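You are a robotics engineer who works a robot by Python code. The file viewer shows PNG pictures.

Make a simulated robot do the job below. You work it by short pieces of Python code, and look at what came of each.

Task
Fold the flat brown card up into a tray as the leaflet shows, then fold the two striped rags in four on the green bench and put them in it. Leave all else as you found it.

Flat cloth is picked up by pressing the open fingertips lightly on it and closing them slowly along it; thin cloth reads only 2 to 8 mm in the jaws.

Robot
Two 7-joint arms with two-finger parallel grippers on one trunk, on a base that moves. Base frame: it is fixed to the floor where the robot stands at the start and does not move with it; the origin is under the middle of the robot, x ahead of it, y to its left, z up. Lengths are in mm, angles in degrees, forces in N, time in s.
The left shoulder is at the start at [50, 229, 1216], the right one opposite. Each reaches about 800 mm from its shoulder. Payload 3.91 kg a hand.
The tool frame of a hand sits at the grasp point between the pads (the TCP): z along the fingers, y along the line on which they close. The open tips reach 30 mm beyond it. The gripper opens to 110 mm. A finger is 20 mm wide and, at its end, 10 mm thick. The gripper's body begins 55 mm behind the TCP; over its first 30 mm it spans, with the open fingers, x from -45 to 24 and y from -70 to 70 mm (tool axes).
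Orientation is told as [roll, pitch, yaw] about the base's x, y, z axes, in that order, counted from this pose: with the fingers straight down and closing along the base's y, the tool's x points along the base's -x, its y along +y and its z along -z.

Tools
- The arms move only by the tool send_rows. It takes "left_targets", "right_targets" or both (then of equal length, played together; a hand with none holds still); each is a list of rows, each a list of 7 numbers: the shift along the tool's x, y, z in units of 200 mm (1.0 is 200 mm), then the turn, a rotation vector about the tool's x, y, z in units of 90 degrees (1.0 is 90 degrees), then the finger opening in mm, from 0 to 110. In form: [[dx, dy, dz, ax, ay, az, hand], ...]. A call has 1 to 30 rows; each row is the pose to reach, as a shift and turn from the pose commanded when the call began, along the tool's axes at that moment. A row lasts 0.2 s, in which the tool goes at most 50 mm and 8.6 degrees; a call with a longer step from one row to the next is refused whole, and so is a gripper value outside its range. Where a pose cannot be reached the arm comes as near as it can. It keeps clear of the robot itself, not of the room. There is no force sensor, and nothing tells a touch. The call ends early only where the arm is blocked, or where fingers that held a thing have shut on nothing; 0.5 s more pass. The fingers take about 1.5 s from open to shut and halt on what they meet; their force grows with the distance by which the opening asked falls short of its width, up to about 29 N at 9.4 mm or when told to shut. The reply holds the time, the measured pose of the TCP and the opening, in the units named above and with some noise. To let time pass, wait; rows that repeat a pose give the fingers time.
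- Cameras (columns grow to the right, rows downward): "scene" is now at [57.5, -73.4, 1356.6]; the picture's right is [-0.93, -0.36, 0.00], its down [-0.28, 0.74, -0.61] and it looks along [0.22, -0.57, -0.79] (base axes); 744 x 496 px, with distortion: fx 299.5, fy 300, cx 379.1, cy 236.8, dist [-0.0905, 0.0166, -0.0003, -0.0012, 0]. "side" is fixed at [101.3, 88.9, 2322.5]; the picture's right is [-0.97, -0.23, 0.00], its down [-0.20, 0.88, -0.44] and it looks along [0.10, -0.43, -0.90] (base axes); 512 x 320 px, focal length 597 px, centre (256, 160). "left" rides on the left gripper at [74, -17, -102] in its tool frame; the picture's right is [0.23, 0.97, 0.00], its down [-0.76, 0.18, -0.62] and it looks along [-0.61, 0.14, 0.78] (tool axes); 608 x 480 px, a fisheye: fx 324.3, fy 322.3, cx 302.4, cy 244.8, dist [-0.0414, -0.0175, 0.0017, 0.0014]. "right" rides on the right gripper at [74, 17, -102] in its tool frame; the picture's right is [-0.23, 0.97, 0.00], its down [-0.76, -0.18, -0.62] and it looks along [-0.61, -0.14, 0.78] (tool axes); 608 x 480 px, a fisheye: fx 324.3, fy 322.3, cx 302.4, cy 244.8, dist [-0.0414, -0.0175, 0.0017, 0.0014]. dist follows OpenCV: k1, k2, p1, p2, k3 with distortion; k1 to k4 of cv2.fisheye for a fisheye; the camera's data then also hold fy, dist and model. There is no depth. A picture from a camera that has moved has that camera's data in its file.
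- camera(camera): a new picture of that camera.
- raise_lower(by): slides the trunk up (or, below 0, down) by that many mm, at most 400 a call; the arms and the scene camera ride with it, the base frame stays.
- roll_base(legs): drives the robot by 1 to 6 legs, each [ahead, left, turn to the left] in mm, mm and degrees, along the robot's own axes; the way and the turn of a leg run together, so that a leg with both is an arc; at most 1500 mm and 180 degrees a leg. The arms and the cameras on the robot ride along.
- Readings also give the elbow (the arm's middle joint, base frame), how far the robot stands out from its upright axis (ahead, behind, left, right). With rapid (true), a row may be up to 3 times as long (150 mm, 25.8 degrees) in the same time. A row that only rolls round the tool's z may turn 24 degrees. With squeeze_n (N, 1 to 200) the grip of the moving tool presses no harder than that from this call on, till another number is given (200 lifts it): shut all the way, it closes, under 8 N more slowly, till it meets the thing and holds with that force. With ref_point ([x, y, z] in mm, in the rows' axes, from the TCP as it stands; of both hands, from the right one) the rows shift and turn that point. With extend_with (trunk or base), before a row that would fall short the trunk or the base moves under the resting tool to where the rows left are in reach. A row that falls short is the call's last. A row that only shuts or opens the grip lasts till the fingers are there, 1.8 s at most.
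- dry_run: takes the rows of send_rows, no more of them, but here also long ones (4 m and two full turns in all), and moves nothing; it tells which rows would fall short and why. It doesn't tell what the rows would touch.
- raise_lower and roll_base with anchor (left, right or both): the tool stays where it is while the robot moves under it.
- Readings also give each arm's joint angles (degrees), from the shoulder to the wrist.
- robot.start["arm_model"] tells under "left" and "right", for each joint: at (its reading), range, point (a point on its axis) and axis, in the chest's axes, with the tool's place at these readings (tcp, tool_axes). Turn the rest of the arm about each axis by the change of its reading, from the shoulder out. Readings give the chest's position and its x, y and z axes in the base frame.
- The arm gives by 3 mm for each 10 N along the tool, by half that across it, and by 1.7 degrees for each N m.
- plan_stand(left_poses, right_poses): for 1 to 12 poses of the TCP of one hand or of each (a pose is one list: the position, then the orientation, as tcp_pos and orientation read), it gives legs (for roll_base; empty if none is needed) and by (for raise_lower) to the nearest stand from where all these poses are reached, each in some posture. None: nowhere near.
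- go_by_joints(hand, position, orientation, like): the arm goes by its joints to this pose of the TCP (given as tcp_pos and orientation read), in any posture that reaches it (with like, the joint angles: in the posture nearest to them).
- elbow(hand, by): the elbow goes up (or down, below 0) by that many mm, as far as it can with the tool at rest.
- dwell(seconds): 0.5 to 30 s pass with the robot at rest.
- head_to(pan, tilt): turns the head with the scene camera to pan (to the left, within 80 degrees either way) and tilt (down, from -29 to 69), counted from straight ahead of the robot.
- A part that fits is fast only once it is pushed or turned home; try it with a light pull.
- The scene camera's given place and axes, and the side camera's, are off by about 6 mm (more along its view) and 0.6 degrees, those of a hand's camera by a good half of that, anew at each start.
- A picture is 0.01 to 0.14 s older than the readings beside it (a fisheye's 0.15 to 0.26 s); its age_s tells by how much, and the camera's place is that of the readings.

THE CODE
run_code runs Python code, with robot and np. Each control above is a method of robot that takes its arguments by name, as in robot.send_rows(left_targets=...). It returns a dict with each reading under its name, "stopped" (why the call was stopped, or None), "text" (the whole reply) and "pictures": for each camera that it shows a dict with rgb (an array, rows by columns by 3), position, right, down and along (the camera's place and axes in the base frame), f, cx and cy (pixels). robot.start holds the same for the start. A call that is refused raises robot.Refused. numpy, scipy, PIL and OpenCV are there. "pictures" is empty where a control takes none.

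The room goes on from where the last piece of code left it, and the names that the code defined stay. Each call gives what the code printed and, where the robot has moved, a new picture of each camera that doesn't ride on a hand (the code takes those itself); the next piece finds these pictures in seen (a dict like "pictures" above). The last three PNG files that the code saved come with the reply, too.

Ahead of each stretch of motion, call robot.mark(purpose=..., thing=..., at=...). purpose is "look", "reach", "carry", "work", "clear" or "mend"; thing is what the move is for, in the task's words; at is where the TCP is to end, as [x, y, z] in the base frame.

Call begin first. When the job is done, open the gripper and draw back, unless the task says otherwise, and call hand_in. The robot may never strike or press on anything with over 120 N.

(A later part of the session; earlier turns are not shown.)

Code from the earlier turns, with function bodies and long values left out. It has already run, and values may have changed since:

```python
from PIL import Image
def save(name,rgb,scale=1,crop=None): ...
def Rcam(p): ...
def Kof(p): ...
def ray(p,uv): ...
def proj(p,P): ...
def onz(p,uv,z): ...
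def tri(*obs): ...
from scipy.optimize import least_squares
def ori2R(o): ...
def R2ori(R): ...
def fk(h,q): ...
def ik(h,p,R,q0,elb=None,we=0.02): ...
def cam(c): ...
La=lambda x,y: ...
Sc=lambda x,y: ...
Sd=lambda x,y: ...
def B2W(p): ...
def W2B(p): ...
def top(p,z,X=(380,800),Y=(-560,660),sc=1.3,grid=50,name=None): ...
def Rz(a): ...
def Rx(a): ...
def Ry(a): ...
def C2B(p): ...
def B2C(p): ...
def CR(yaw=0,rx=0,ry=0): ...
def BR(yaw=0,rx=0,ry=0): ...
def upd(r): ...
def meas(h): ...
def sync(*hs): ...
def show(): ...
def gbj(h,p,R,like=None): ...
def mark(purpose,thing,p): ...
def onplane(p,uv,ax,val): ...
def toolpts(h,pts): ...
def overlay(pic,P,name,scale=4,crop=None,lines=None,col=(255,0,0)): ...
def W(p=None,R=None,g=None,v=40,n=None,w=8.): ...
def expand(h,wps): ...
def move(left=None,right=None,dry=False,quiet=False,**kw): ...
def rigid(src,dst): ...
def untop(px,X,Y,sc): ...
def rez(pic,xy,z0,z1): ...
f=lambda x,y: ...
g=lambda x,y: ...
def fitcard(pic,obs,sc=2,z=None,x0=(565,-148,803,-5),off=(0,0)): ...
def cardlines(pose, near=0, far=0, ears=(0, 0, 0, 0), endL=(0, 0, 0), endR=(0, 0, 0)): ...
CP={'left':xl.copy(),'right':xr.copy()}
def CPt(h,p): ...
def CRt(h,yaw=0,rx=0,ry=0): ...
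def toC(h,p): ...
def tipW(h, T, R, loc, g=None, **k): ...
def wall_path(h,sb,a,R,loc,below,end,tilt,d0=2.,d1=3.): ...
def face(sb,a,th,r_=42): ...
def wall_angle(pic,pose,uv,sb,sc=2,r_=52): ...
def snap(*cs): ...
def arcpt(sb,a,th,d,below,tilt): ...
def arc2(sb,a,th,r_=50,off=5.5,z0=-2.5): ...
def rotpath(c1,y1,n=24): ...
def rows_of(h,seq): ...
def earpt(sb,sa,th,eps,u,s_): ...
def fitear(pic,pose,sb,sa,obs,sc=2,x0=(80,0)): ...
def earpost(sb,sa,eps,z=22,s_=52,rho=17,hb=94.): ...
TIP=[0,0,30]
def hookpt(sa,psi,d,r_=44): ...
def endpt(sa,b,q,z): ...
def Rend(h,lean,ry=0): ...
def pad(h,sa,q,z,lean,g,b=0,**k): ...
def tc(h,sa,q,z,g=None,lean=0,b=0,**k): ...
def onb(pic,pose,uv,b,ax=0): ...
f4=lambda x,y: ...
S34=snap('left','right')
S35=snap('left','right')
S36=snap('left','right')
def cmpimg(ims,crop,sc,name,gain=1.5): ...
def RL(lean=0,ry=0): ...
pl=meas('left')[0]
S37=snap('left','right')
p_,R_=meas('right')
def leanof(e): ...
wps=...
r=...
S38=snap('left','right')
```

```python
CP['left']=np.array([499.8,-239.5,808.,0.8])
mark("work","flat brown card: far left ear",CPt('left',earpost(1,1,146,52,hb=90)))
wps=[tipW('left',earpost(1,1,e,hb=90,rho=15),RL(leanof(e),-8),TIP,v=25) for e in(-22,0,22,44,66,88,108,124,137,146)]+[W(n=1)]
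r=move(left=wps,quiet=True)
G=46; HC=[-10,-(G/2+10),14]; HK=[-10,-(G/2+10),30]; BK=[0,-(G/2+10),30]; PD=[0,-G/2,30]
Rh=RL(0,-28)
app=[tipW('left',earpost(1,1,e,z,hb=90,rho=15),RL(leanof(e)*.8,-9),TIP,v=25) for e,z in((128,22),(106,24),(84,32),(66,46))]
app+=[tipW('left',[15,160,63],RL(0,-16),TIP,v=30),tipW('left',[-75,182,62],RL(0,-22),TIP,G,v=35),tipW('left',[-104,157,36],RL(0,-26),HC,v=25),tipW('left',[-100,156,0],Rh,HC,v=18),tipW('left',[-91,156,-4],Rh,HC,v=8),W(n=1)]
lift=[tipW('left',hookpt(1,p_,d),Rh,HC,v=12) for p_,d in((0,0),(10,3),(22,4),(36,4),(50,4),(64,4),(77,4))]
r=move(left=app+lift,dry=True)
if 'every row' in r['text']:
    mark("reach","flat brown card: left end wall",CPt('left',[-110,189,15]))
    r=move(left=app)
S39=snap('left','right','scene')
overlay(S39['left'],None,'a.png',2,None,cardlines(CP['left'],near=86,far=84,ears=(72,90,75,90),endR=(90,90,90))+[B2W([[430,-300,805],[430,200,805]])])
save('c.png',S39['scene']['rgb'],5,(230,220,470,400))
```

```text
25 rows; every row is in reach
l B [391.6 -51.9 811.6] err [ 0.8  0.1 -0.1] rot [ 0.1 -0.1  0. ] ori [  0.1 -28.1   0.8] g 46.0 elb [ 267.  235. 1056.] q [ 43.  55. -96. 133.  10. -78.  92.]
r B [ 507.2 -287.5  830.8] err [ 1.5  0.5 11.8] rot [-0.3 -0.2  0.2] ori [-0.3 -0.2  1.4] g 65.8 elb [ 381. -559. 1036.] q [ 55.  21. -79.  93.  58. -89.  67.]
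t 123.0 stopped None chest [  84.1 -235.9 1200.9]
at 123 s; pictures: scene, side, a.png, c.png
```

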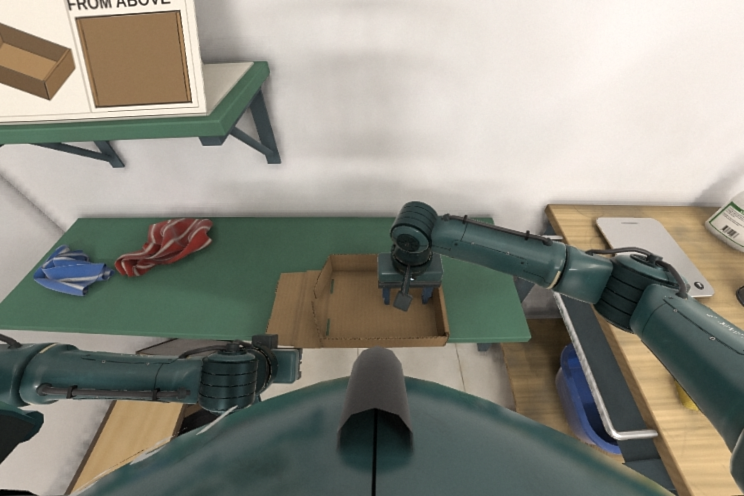

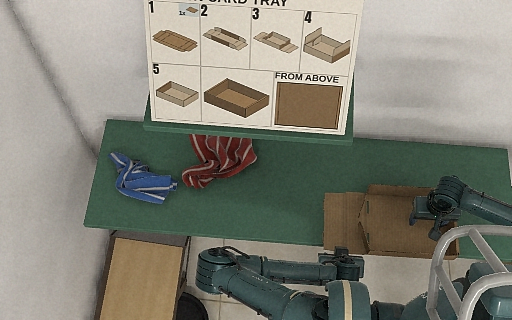

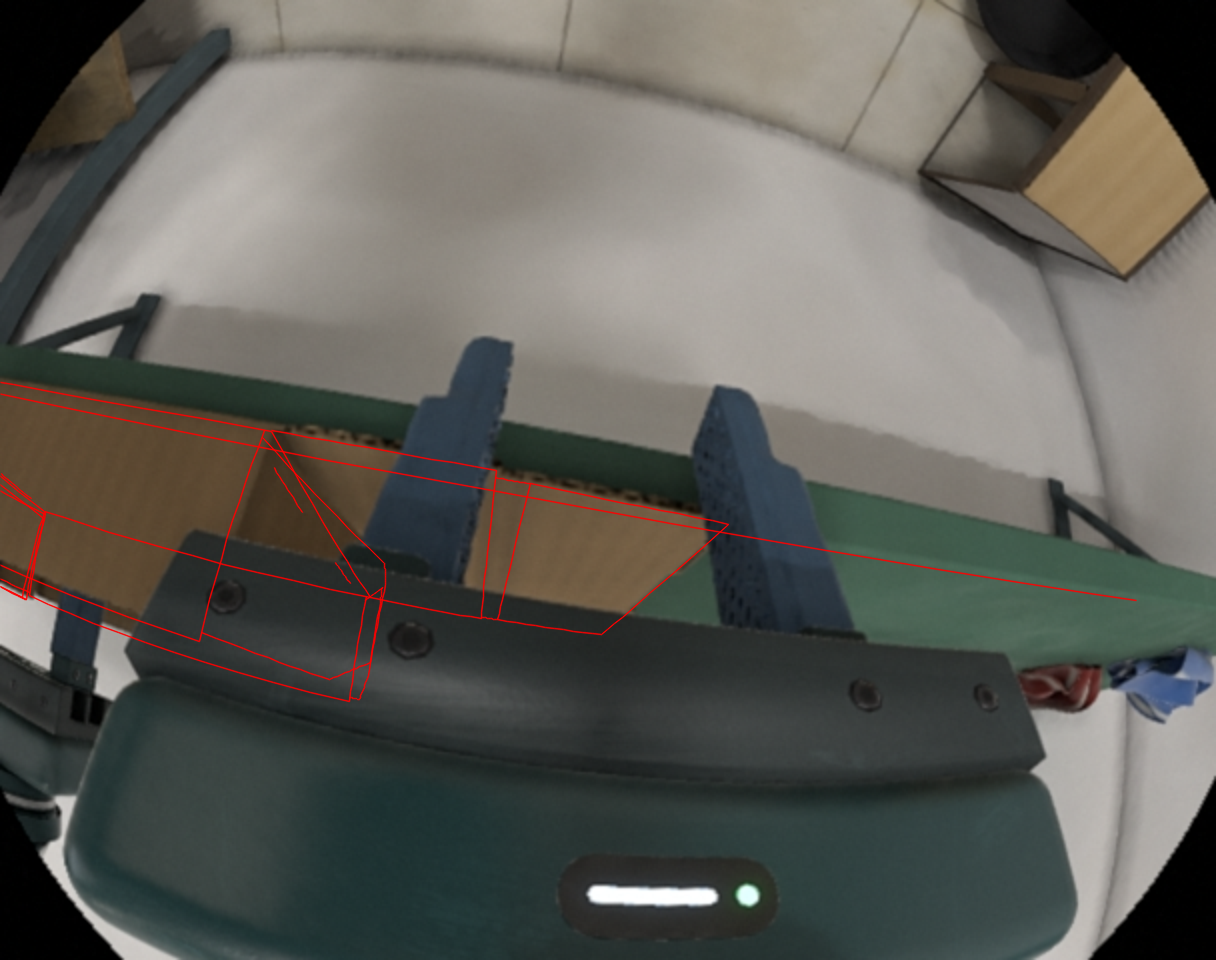

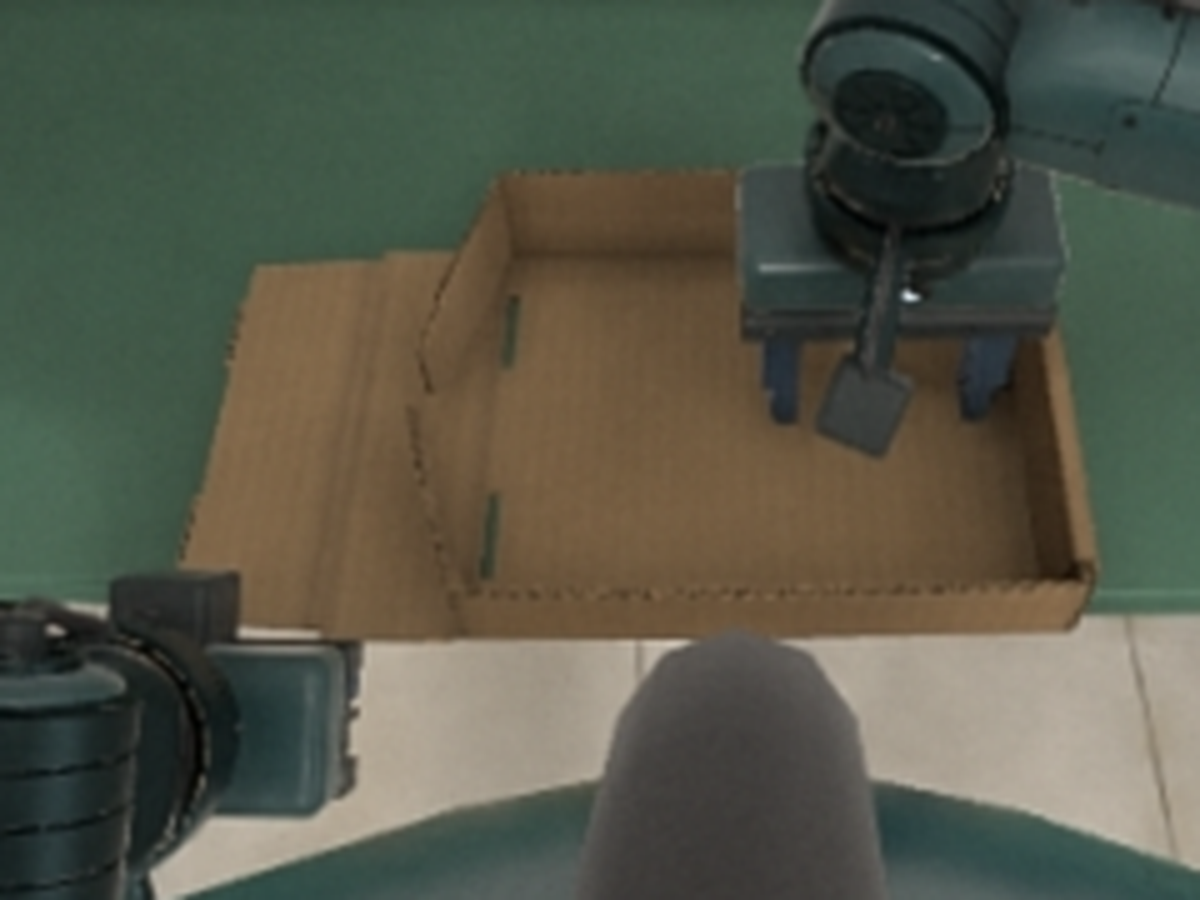

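```python
CP['left']=np.array([499.8,-238.8,808.,0.8])
w1=[tipW('left',endpt(1,-72,-5,36),RL(20,-18),HK,v=10),tipW('left',endpt(1,-45,-4,42),RL(20,-9),HK,v=20),tipW('left',endpt(1,-12,-4,56),RL(20,-8),BK,v=25),
    tipW('left',endpt(1,-6,-4,80),RL(19,-8),BK,v=25),tipW('left',endpt(1,-6,-2,102),RL(17,-8),BK,v=24),tipW('left',endpt(1,-6,10,102),RL(16,-8),BK,v=15),
    tipW('left',endpt(1,-6,25,95),RL(15,-7),BK,v=18),tipW('left',endpt(1,-6,36.5,83),RL(15,-5),BK,v=18),tipW('left',endpt(1,-6,33,70),RL(15,-3),PD,v=14),tipW('left',endpt(1,-6,35.5,59.5),RL(15,-1),PD,v=12),W(n=1)]
r=move(left=lift+w1,dry=True)
if 'every row' in r['text']:
    mark("work","flat brown card: left end wall and inner wall",CPt('left',[-6,106,82]))
    r=move(left=lift+w1)
    S40=snap('left','right','scene')
    overlay(S40['left'],None,'a.png',2,None,cardlines(CP['left'],near=86,far=84,ears=(90,90,90,90),endR=(90,90,90),endL=(88,45,45)))
    save('b.png',np.clip(S40['right']['rgb']*1.6,0,255),4,(408,40,608,350))
```

```text
23 rows; every row is in reach
l B [ 492.4 -132.7  890. ] err [ 0.6 -0.3 -0.5] rot [ 0.1 -0.2  0.2] ori [-14.9  -1.2   1.3] g 46.0 elb [ 358.  186. 1099.] q [ 65.  42. -84. 110.  73. -72.  68.]
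r B [ 511.3 -287.5  830.9] err [ 5.7  0.6 11.9] rot [-0.4 -0.6 -0. ] ori [-0.4 -0.6  1.2] g 65.8 elb [ 382. -557. 1037.] q [ 56.  21. -79.  92.  57. -89.  67.]
t 127.8 stopped None chest [  84.9 -235.9 1201.8]
at 128 s; pictures: scene, side, a.png, b.png
```

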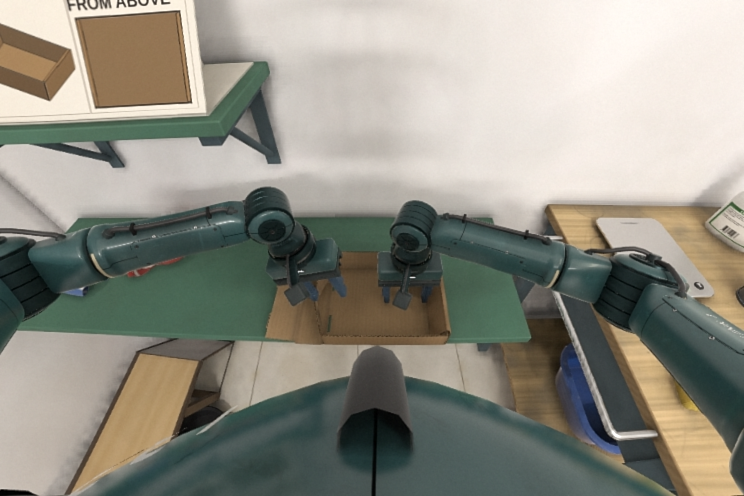

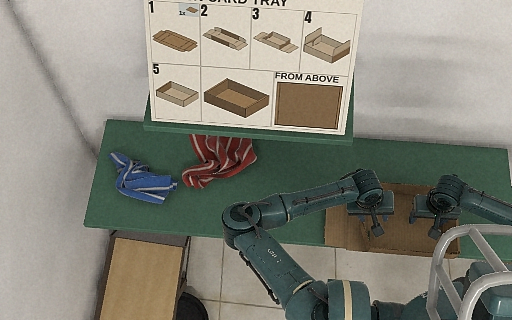

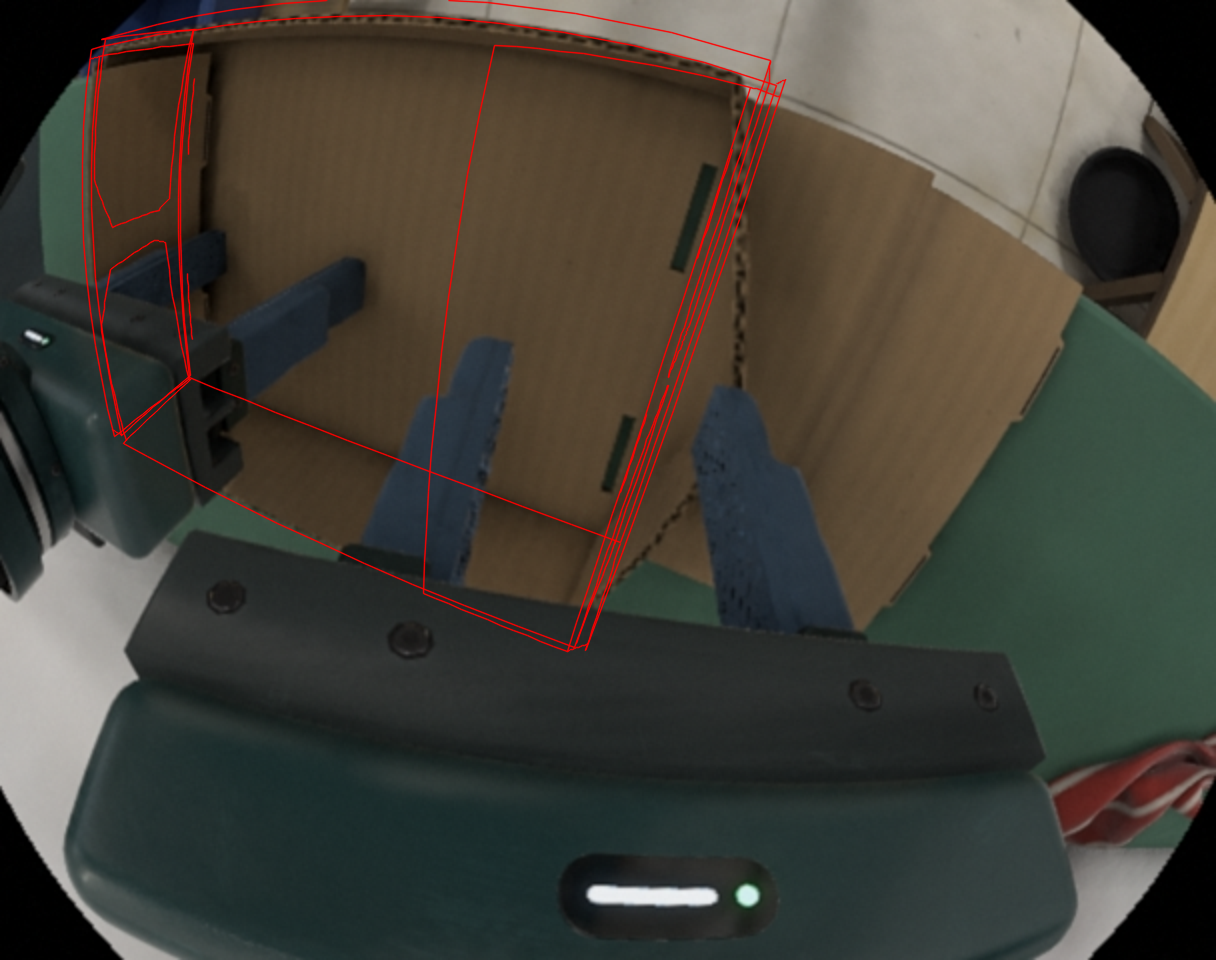

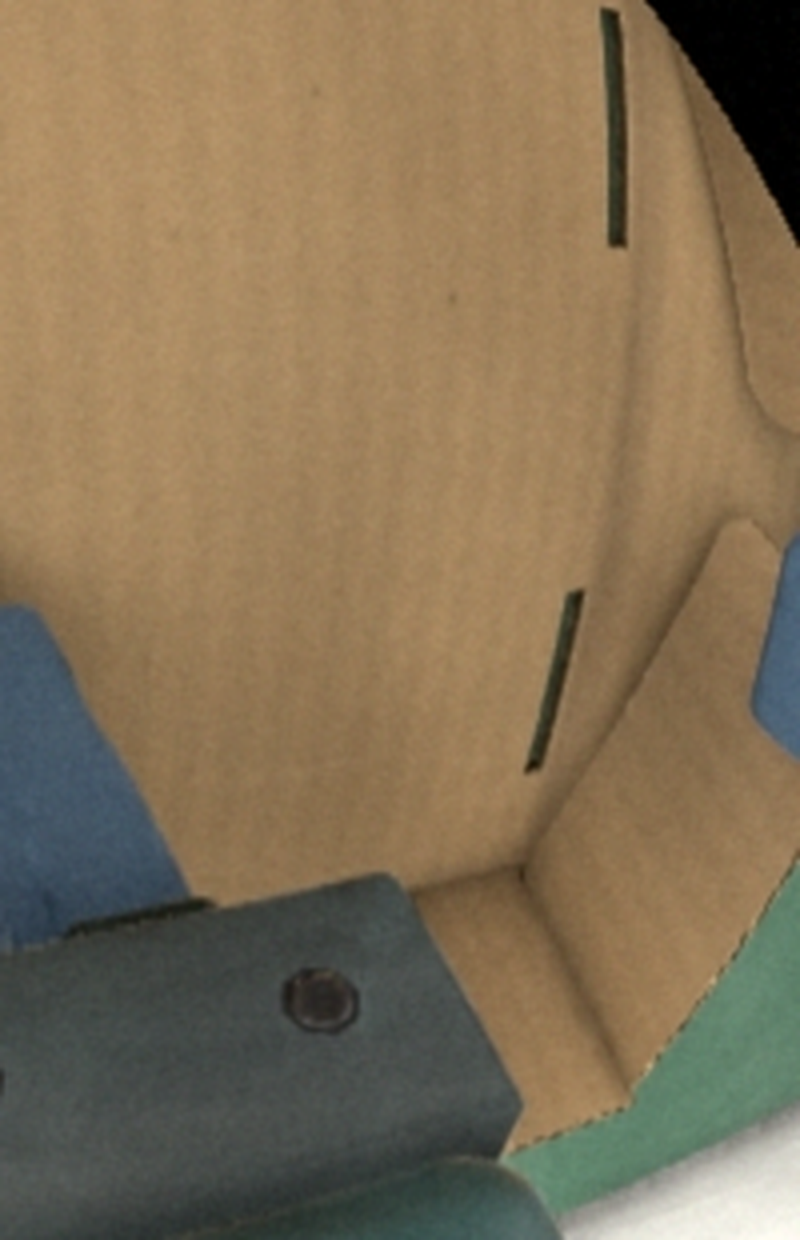

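```python
save('a.png',np.clip(S40['right']['rgb']*1.4,0,255),2.5)
save('b.png',np.clip(S40['left']['rgb']*1.6,0,255),6,(20,0,200,230))
save('c.png',S40['scene']['rgb'],5,(230,220,470,400))
```

```text
at 128 s; pictures: a.png, b.png, c.png
```

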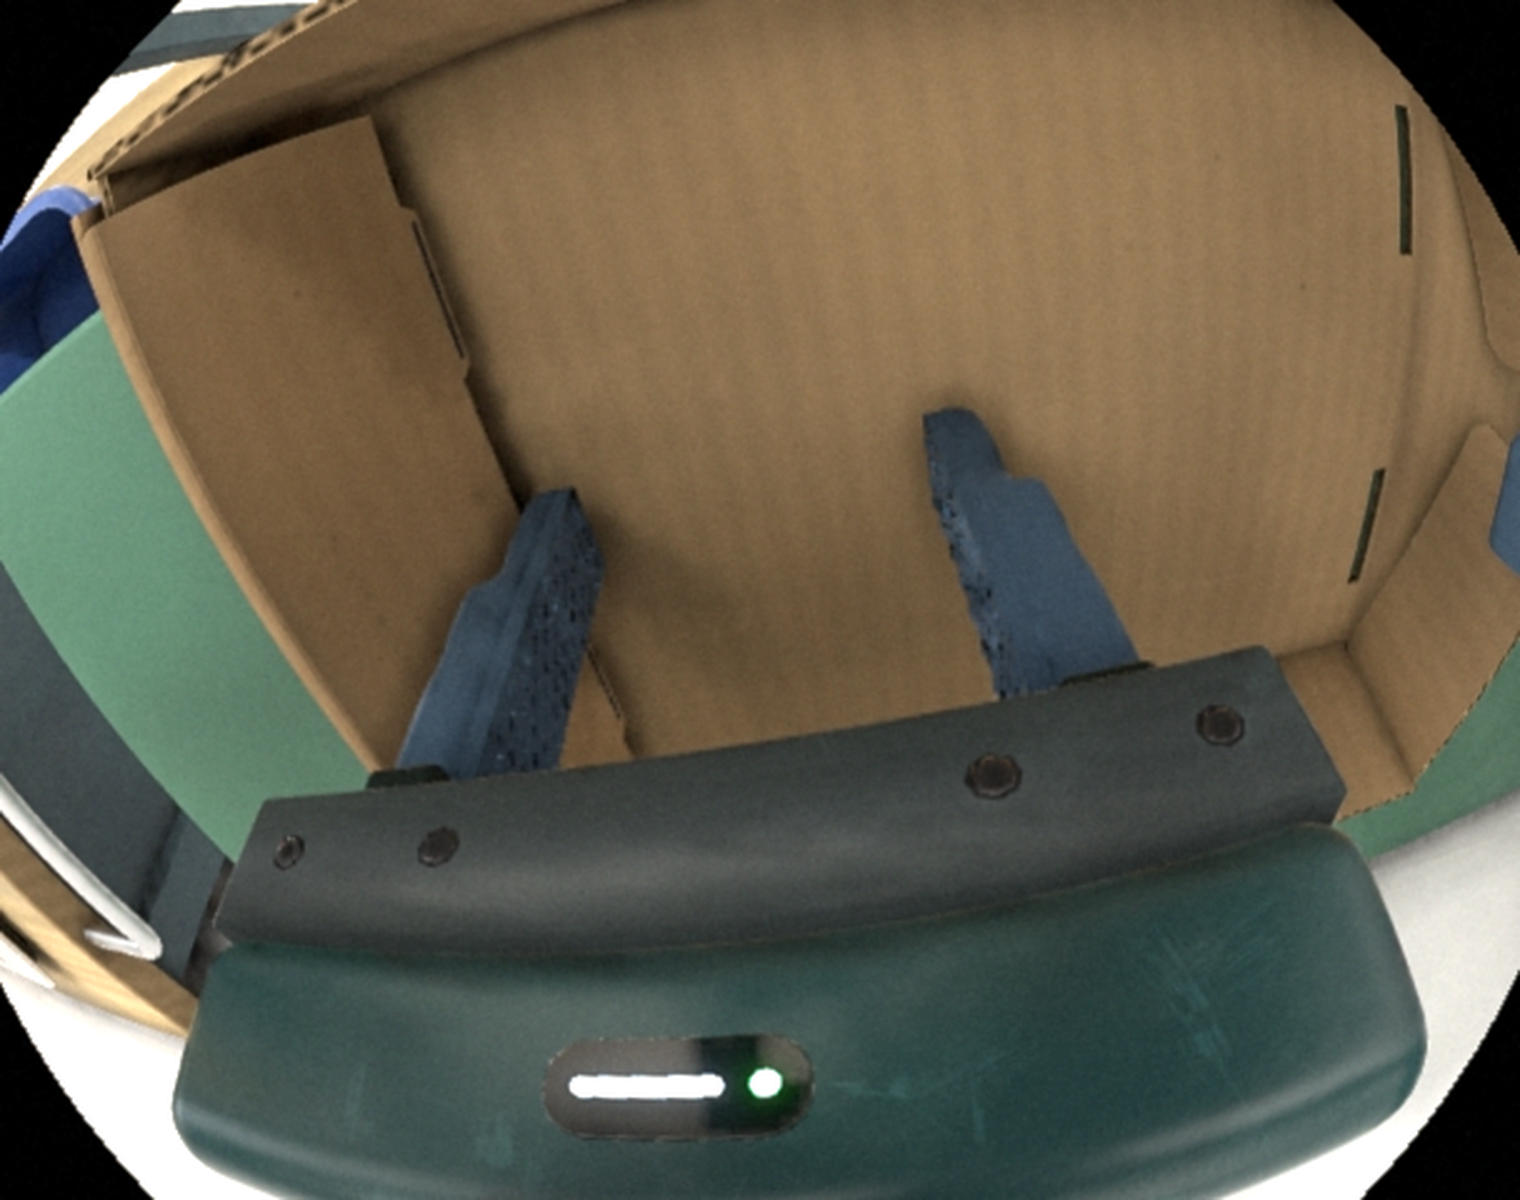

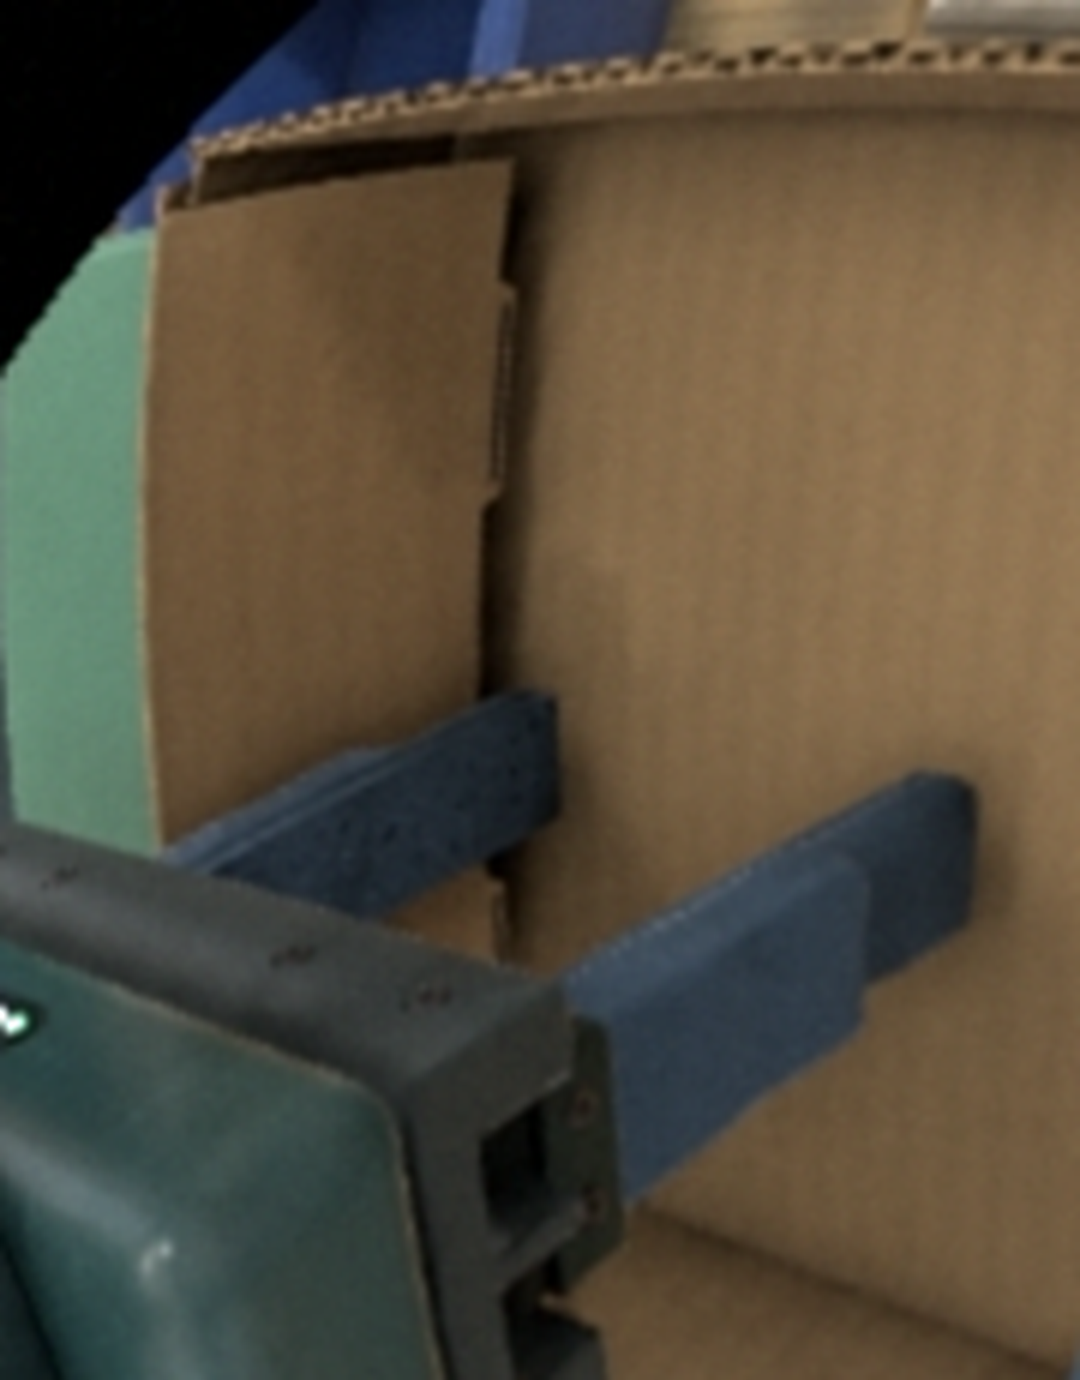

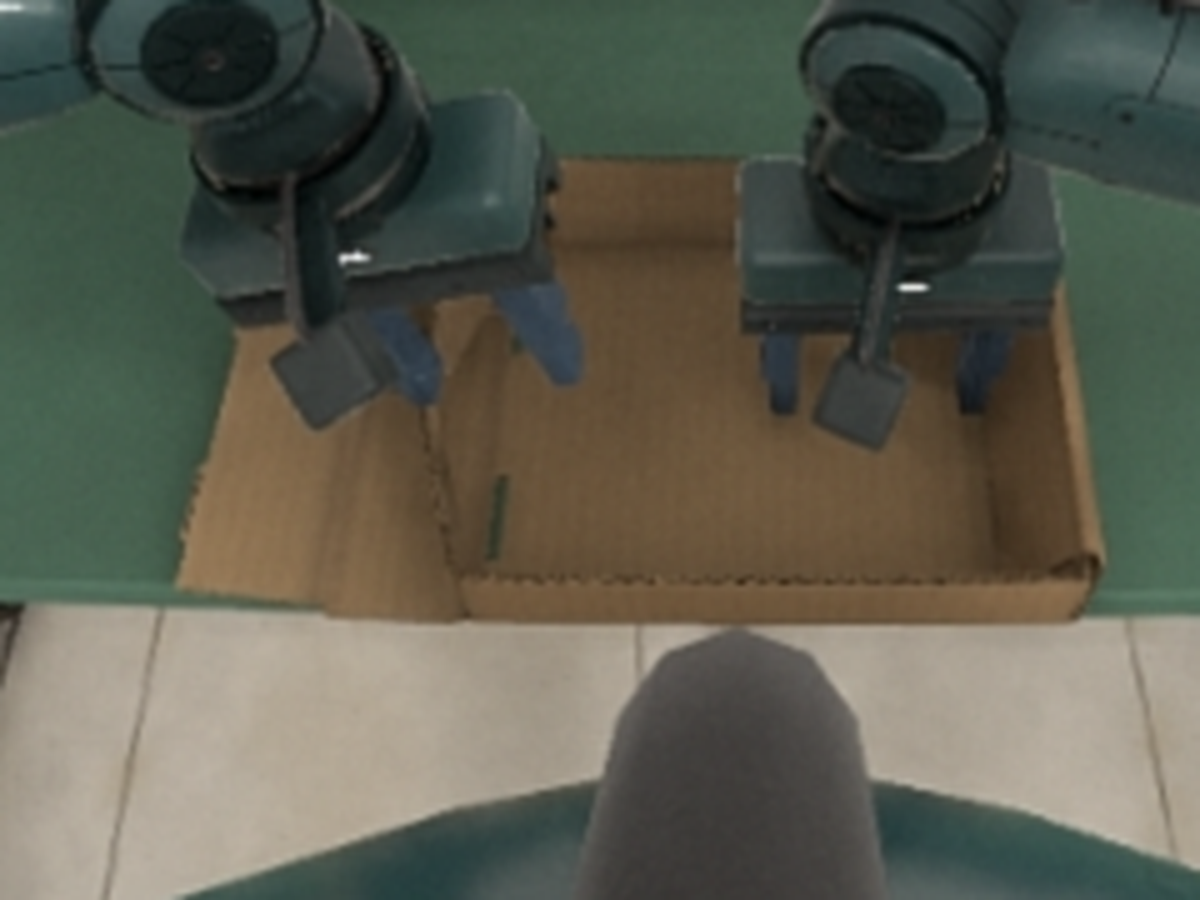

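```python
xl=fitcard(S40['left'],[((-63.5,106),(709,165)),((-28.5,106),(677,271)),((28.5,106),(629,416)),((63.5,106),(607,491))],2,z=808.3,x0=CP['left']); xl[2]=808.3
def endP(sa,ang,b,l):
    q=np.array([b,sa*112.,0]); t=0
    for ln,an in zip((55,8,60),ang):
        t+=np.radians(an); d=min(l,ln); q=q+d*np.array([0,sa*np.cos(t),np.sin(t)]); l-=d
    return q
obs=[((-87,55),(934,172)),((-80,112.5),(1081,288)),((-61,115),(1064,347)),((-31,115),(1022,420)),((31,115),(931,556)),((61,115),(892,605))]
f=lambda x:np.concatenate([proj(S40['left'],B2W(endP(1,(x[0],x[1],x[1]),*o[0])@Rz(xl[3]).T+xl[:3]))-(np.array(o[1])/2-.25) for o in obs])
rr_=least_squares(f,[0.,0.]); print(rr_.x,rr_.fun)
overlay(S40['left'],None,'a.png',2.5,None,cardlines(xl,near=88,far=84,ears=(72,90,72,90),endR=(86,80,80),endL=(rr_.x[0],rr_.x[1],rr_.x[1]))+[B2W([[430,-300,805],[430,200,805]])])
```

```text
fit [ 504.4 -243.5  808.     0.6] res [[1.1, -2.6], [0.0, -1.8], [-0.4, 2.6], [-1.5, 3.5]]
[-8.7 13. ] [-1.1 -3.2  2.8 -2.7  2.  -4.2  1.5 -1.5  1.2  0.   0.2  2.6]
at 128 s; pictures: a.png
```

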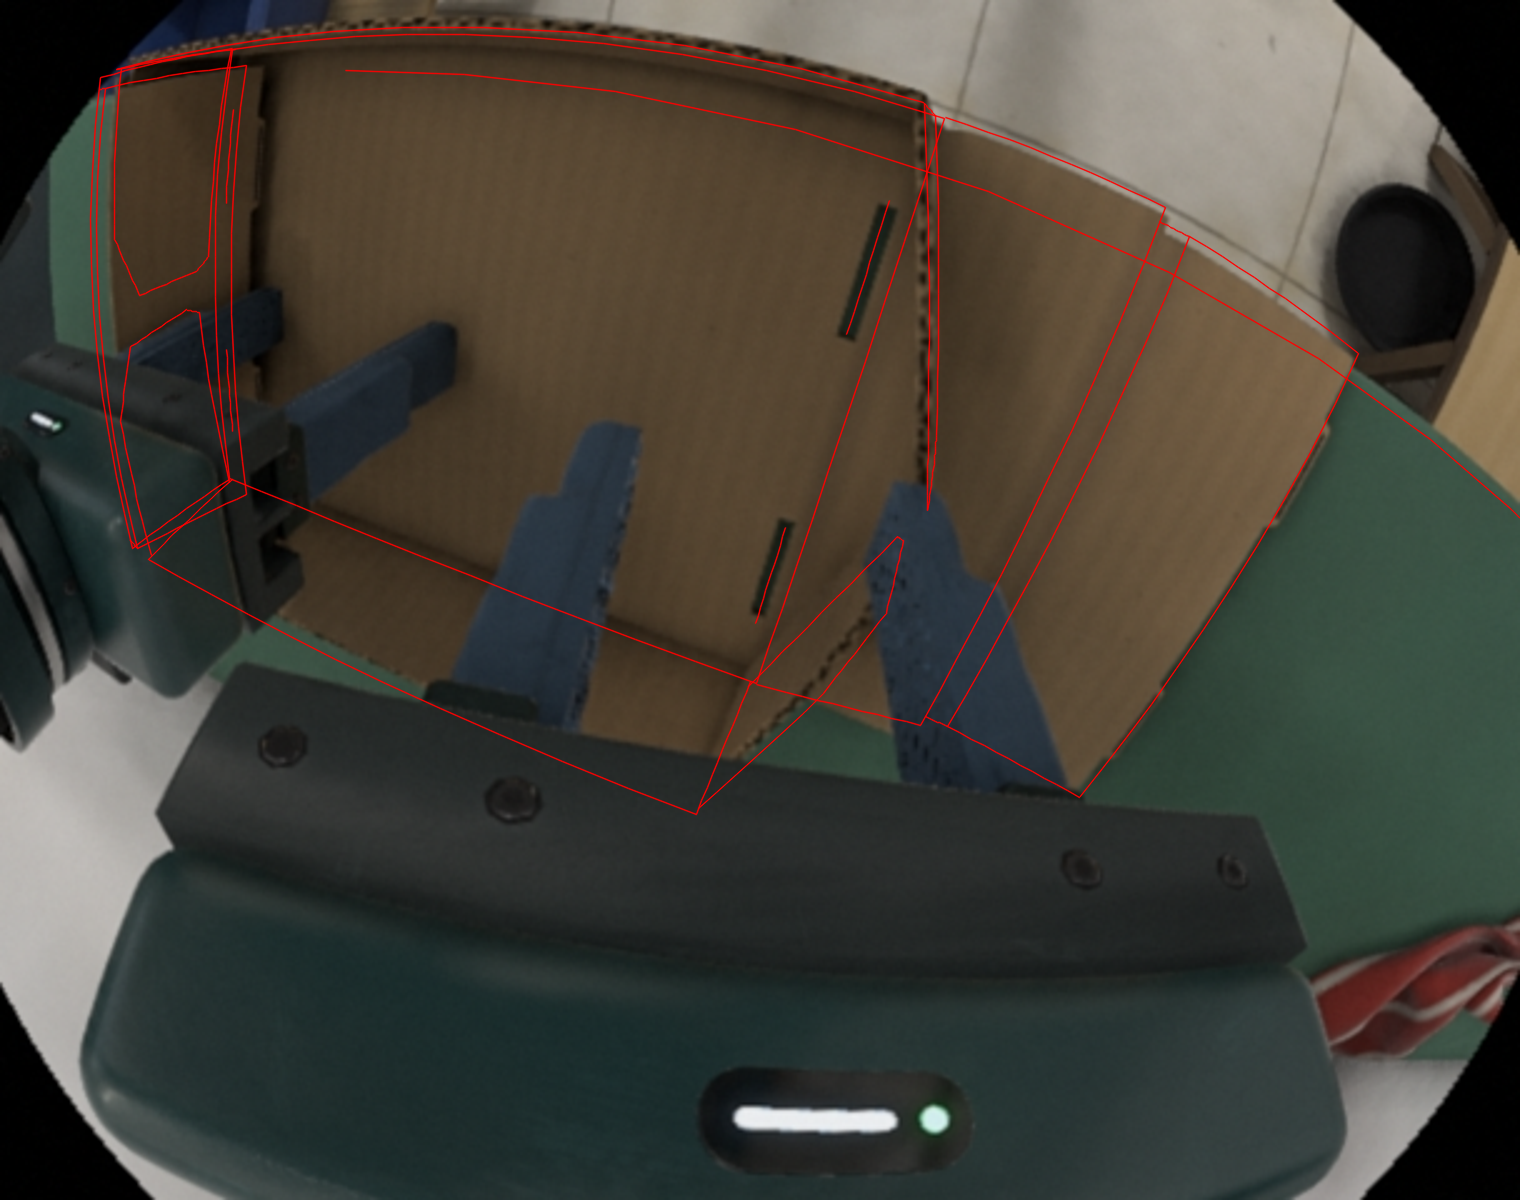

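```python
xl=fitcard(S40['left'],[((-63.5,106),(709,165)),((-28.5,106),(677,271)),((28.5,106),(629,416)),((63.5,106),(607,491))],2,x0=CP['left'])
rr_=least_squares(f,[0.,0.]); print(rr_.x,rr_.fun)
xr=fitcard(S40['right'],[((-63.5,106),(1401,106)),((-28.5,106),(1406,254)),((28.5,106),(1382,470)),((63.5,106),(1353,582))],2.5,z=797.5,x0=CP['right'])
xr0=fitcard(S37['right'],[((-63.5,106),(1123,76)),((-28.5,106),(1130,194)),((28.5,106),(1113,367)),((63.5,106),(1093,458))],2,z=797.5,x0=CP['right'])
overlay(S40['left'],None,'a.png',2.5,None,cardlines(xl,near=88,far=84,ears=(72,90,72,90),endR=(86,80,80),endL=(rr_.x[0],rr_.x[1],rr_.x[1]))+[B2W([[430,-300,805],[430,200,805]])])
top(S40['scene'],803,(380,660),(-400,60),3,name='b.png')
top(S39['scene'],803,(380,660),(-400,60),3,name='c.png')
```

```text
fit [ 507.7 -244.1  800.     0.7] res [[0.0, 0.6], [-0.2, -1.0], [0.5, 0.4], [-0.3, 0.1]]
[5.2 0.5] [-1.3  2.2  0.2  0.6 -0.7 -1.7 -0.7 -0.1  0.3 -0.4 -0.2  1.6]
fit [ 502.1 -243.7 1771.     0.3] res [[0.2, -0.8], [0.3, -0.9], [-0.3, 1.0], [0.5, 1.3]]
fit [ 495.8 -241.5  800.     1.1] res [[0.2, -0.8], [0.1, -1.0], [0.3, 1.2], [0.2, 1.2]]
at 128 s; pictures: a.png, b.png, c.png
```

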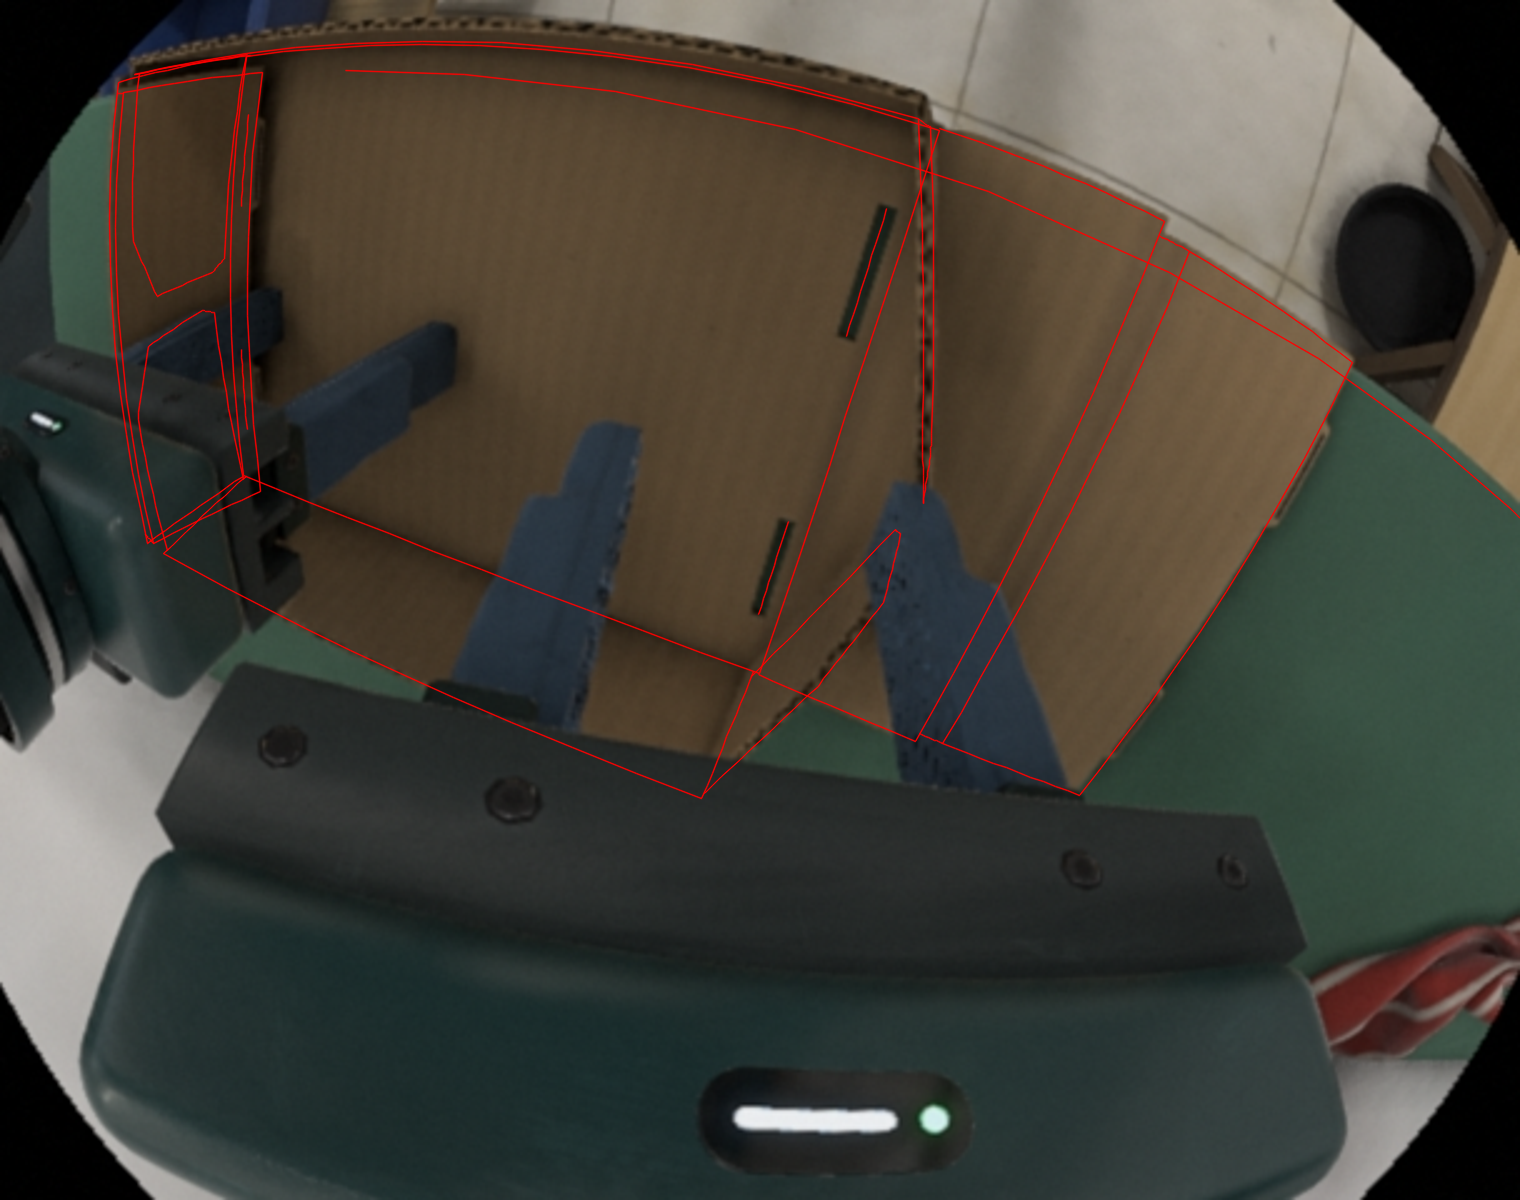

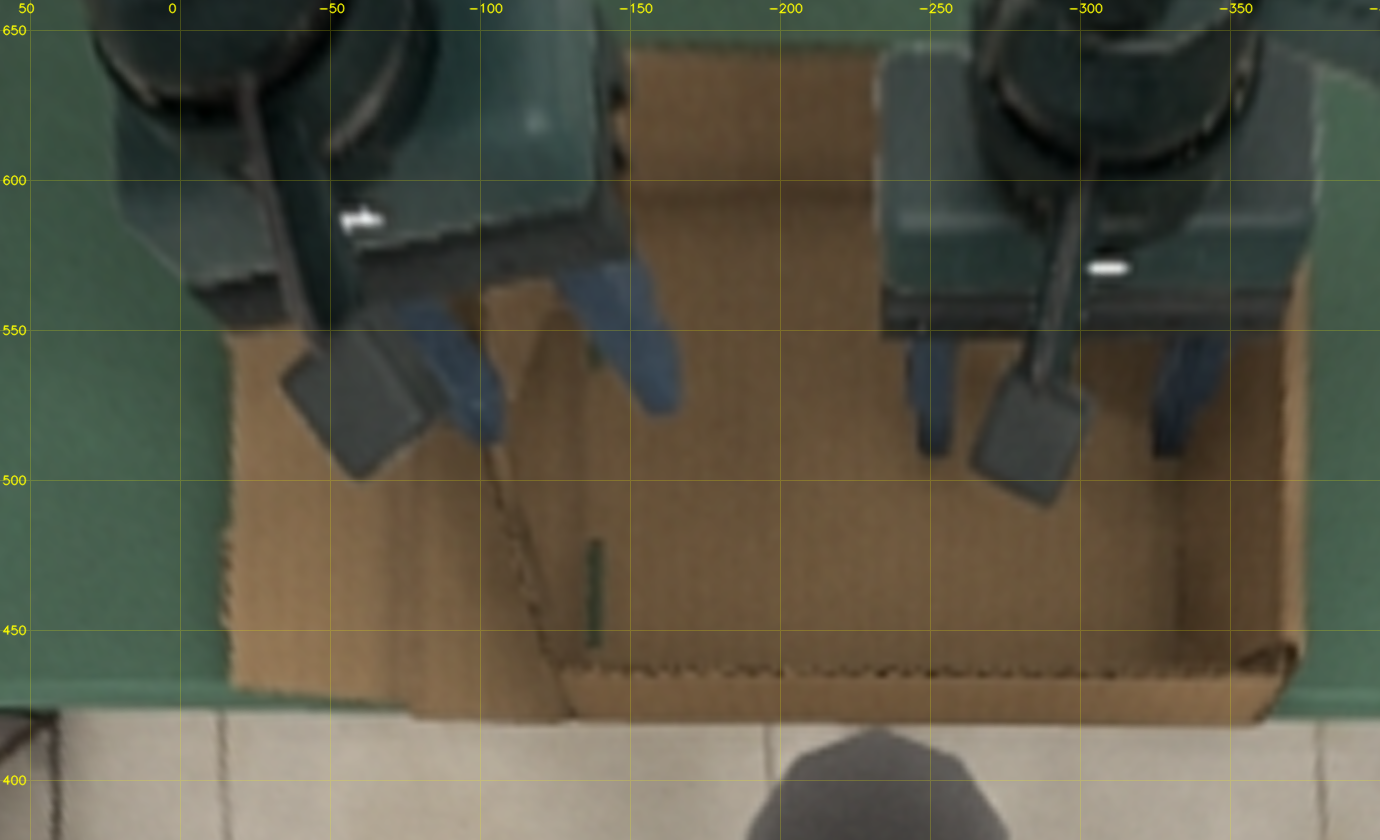

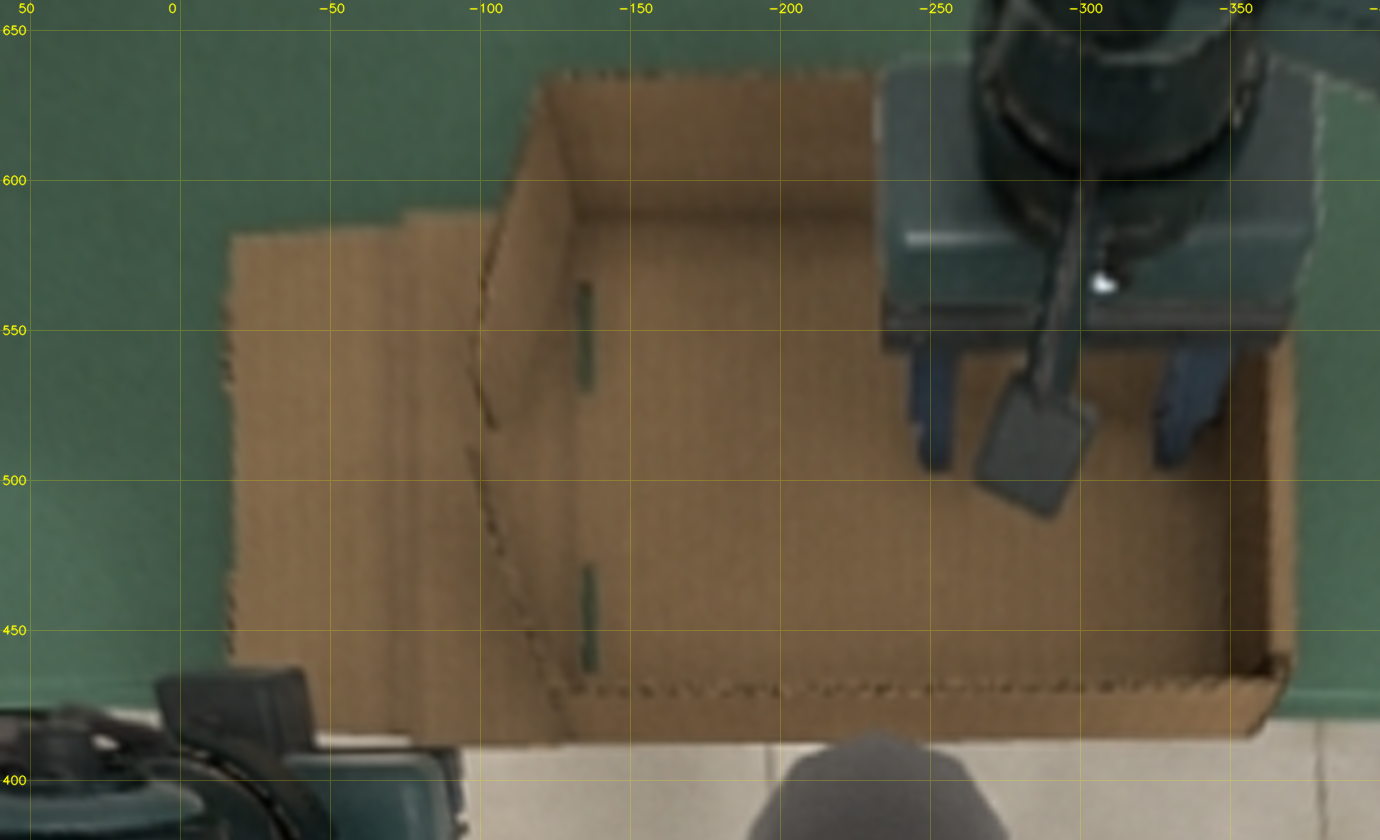

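```python
import inspect
print('HC',HC,'HK',HK,'BK',BK,'PD',PD,'G',G)
show()
S41=snap('scene','side','left','right')
save('a.png',S41['left']['rgb'],2); save('b.png',S41['right']['rgb'],2); save('c.png',S41['scene']['rgb'],2)
```

```text
HC [-10, -33.0, 14] HK [-10, -33.0, 30] BK [0, -33.0, 30] PD [0, -23.0, 30] G 46
l B [ 492.4 -132.7  890. ] err [ 0.6 -0.3 -0.5] rot [ 0.1 -0.2  0.2] ori [-14.9  -1.2   1.3] g 46.0 elb [ 358.  186. 1099.] q [ 65.  42. -84. 110.  73. -72.  68.]
r B [ 511.3 -287.5  830.9] err [ 5.7  0.6 11.9] rot [-0.4 -0.6 -0. ] ori [-0.4 -0.6  1.2] g 65.8 elb [ 382. -557. 1037.] q [ 56.  21. -79.  92.  57. -89.  67.]
t 127.8 stopped None chest [  84.9 -235.9 1201.8]
at 128 s; pictures: a.png, b.png, c.png
```

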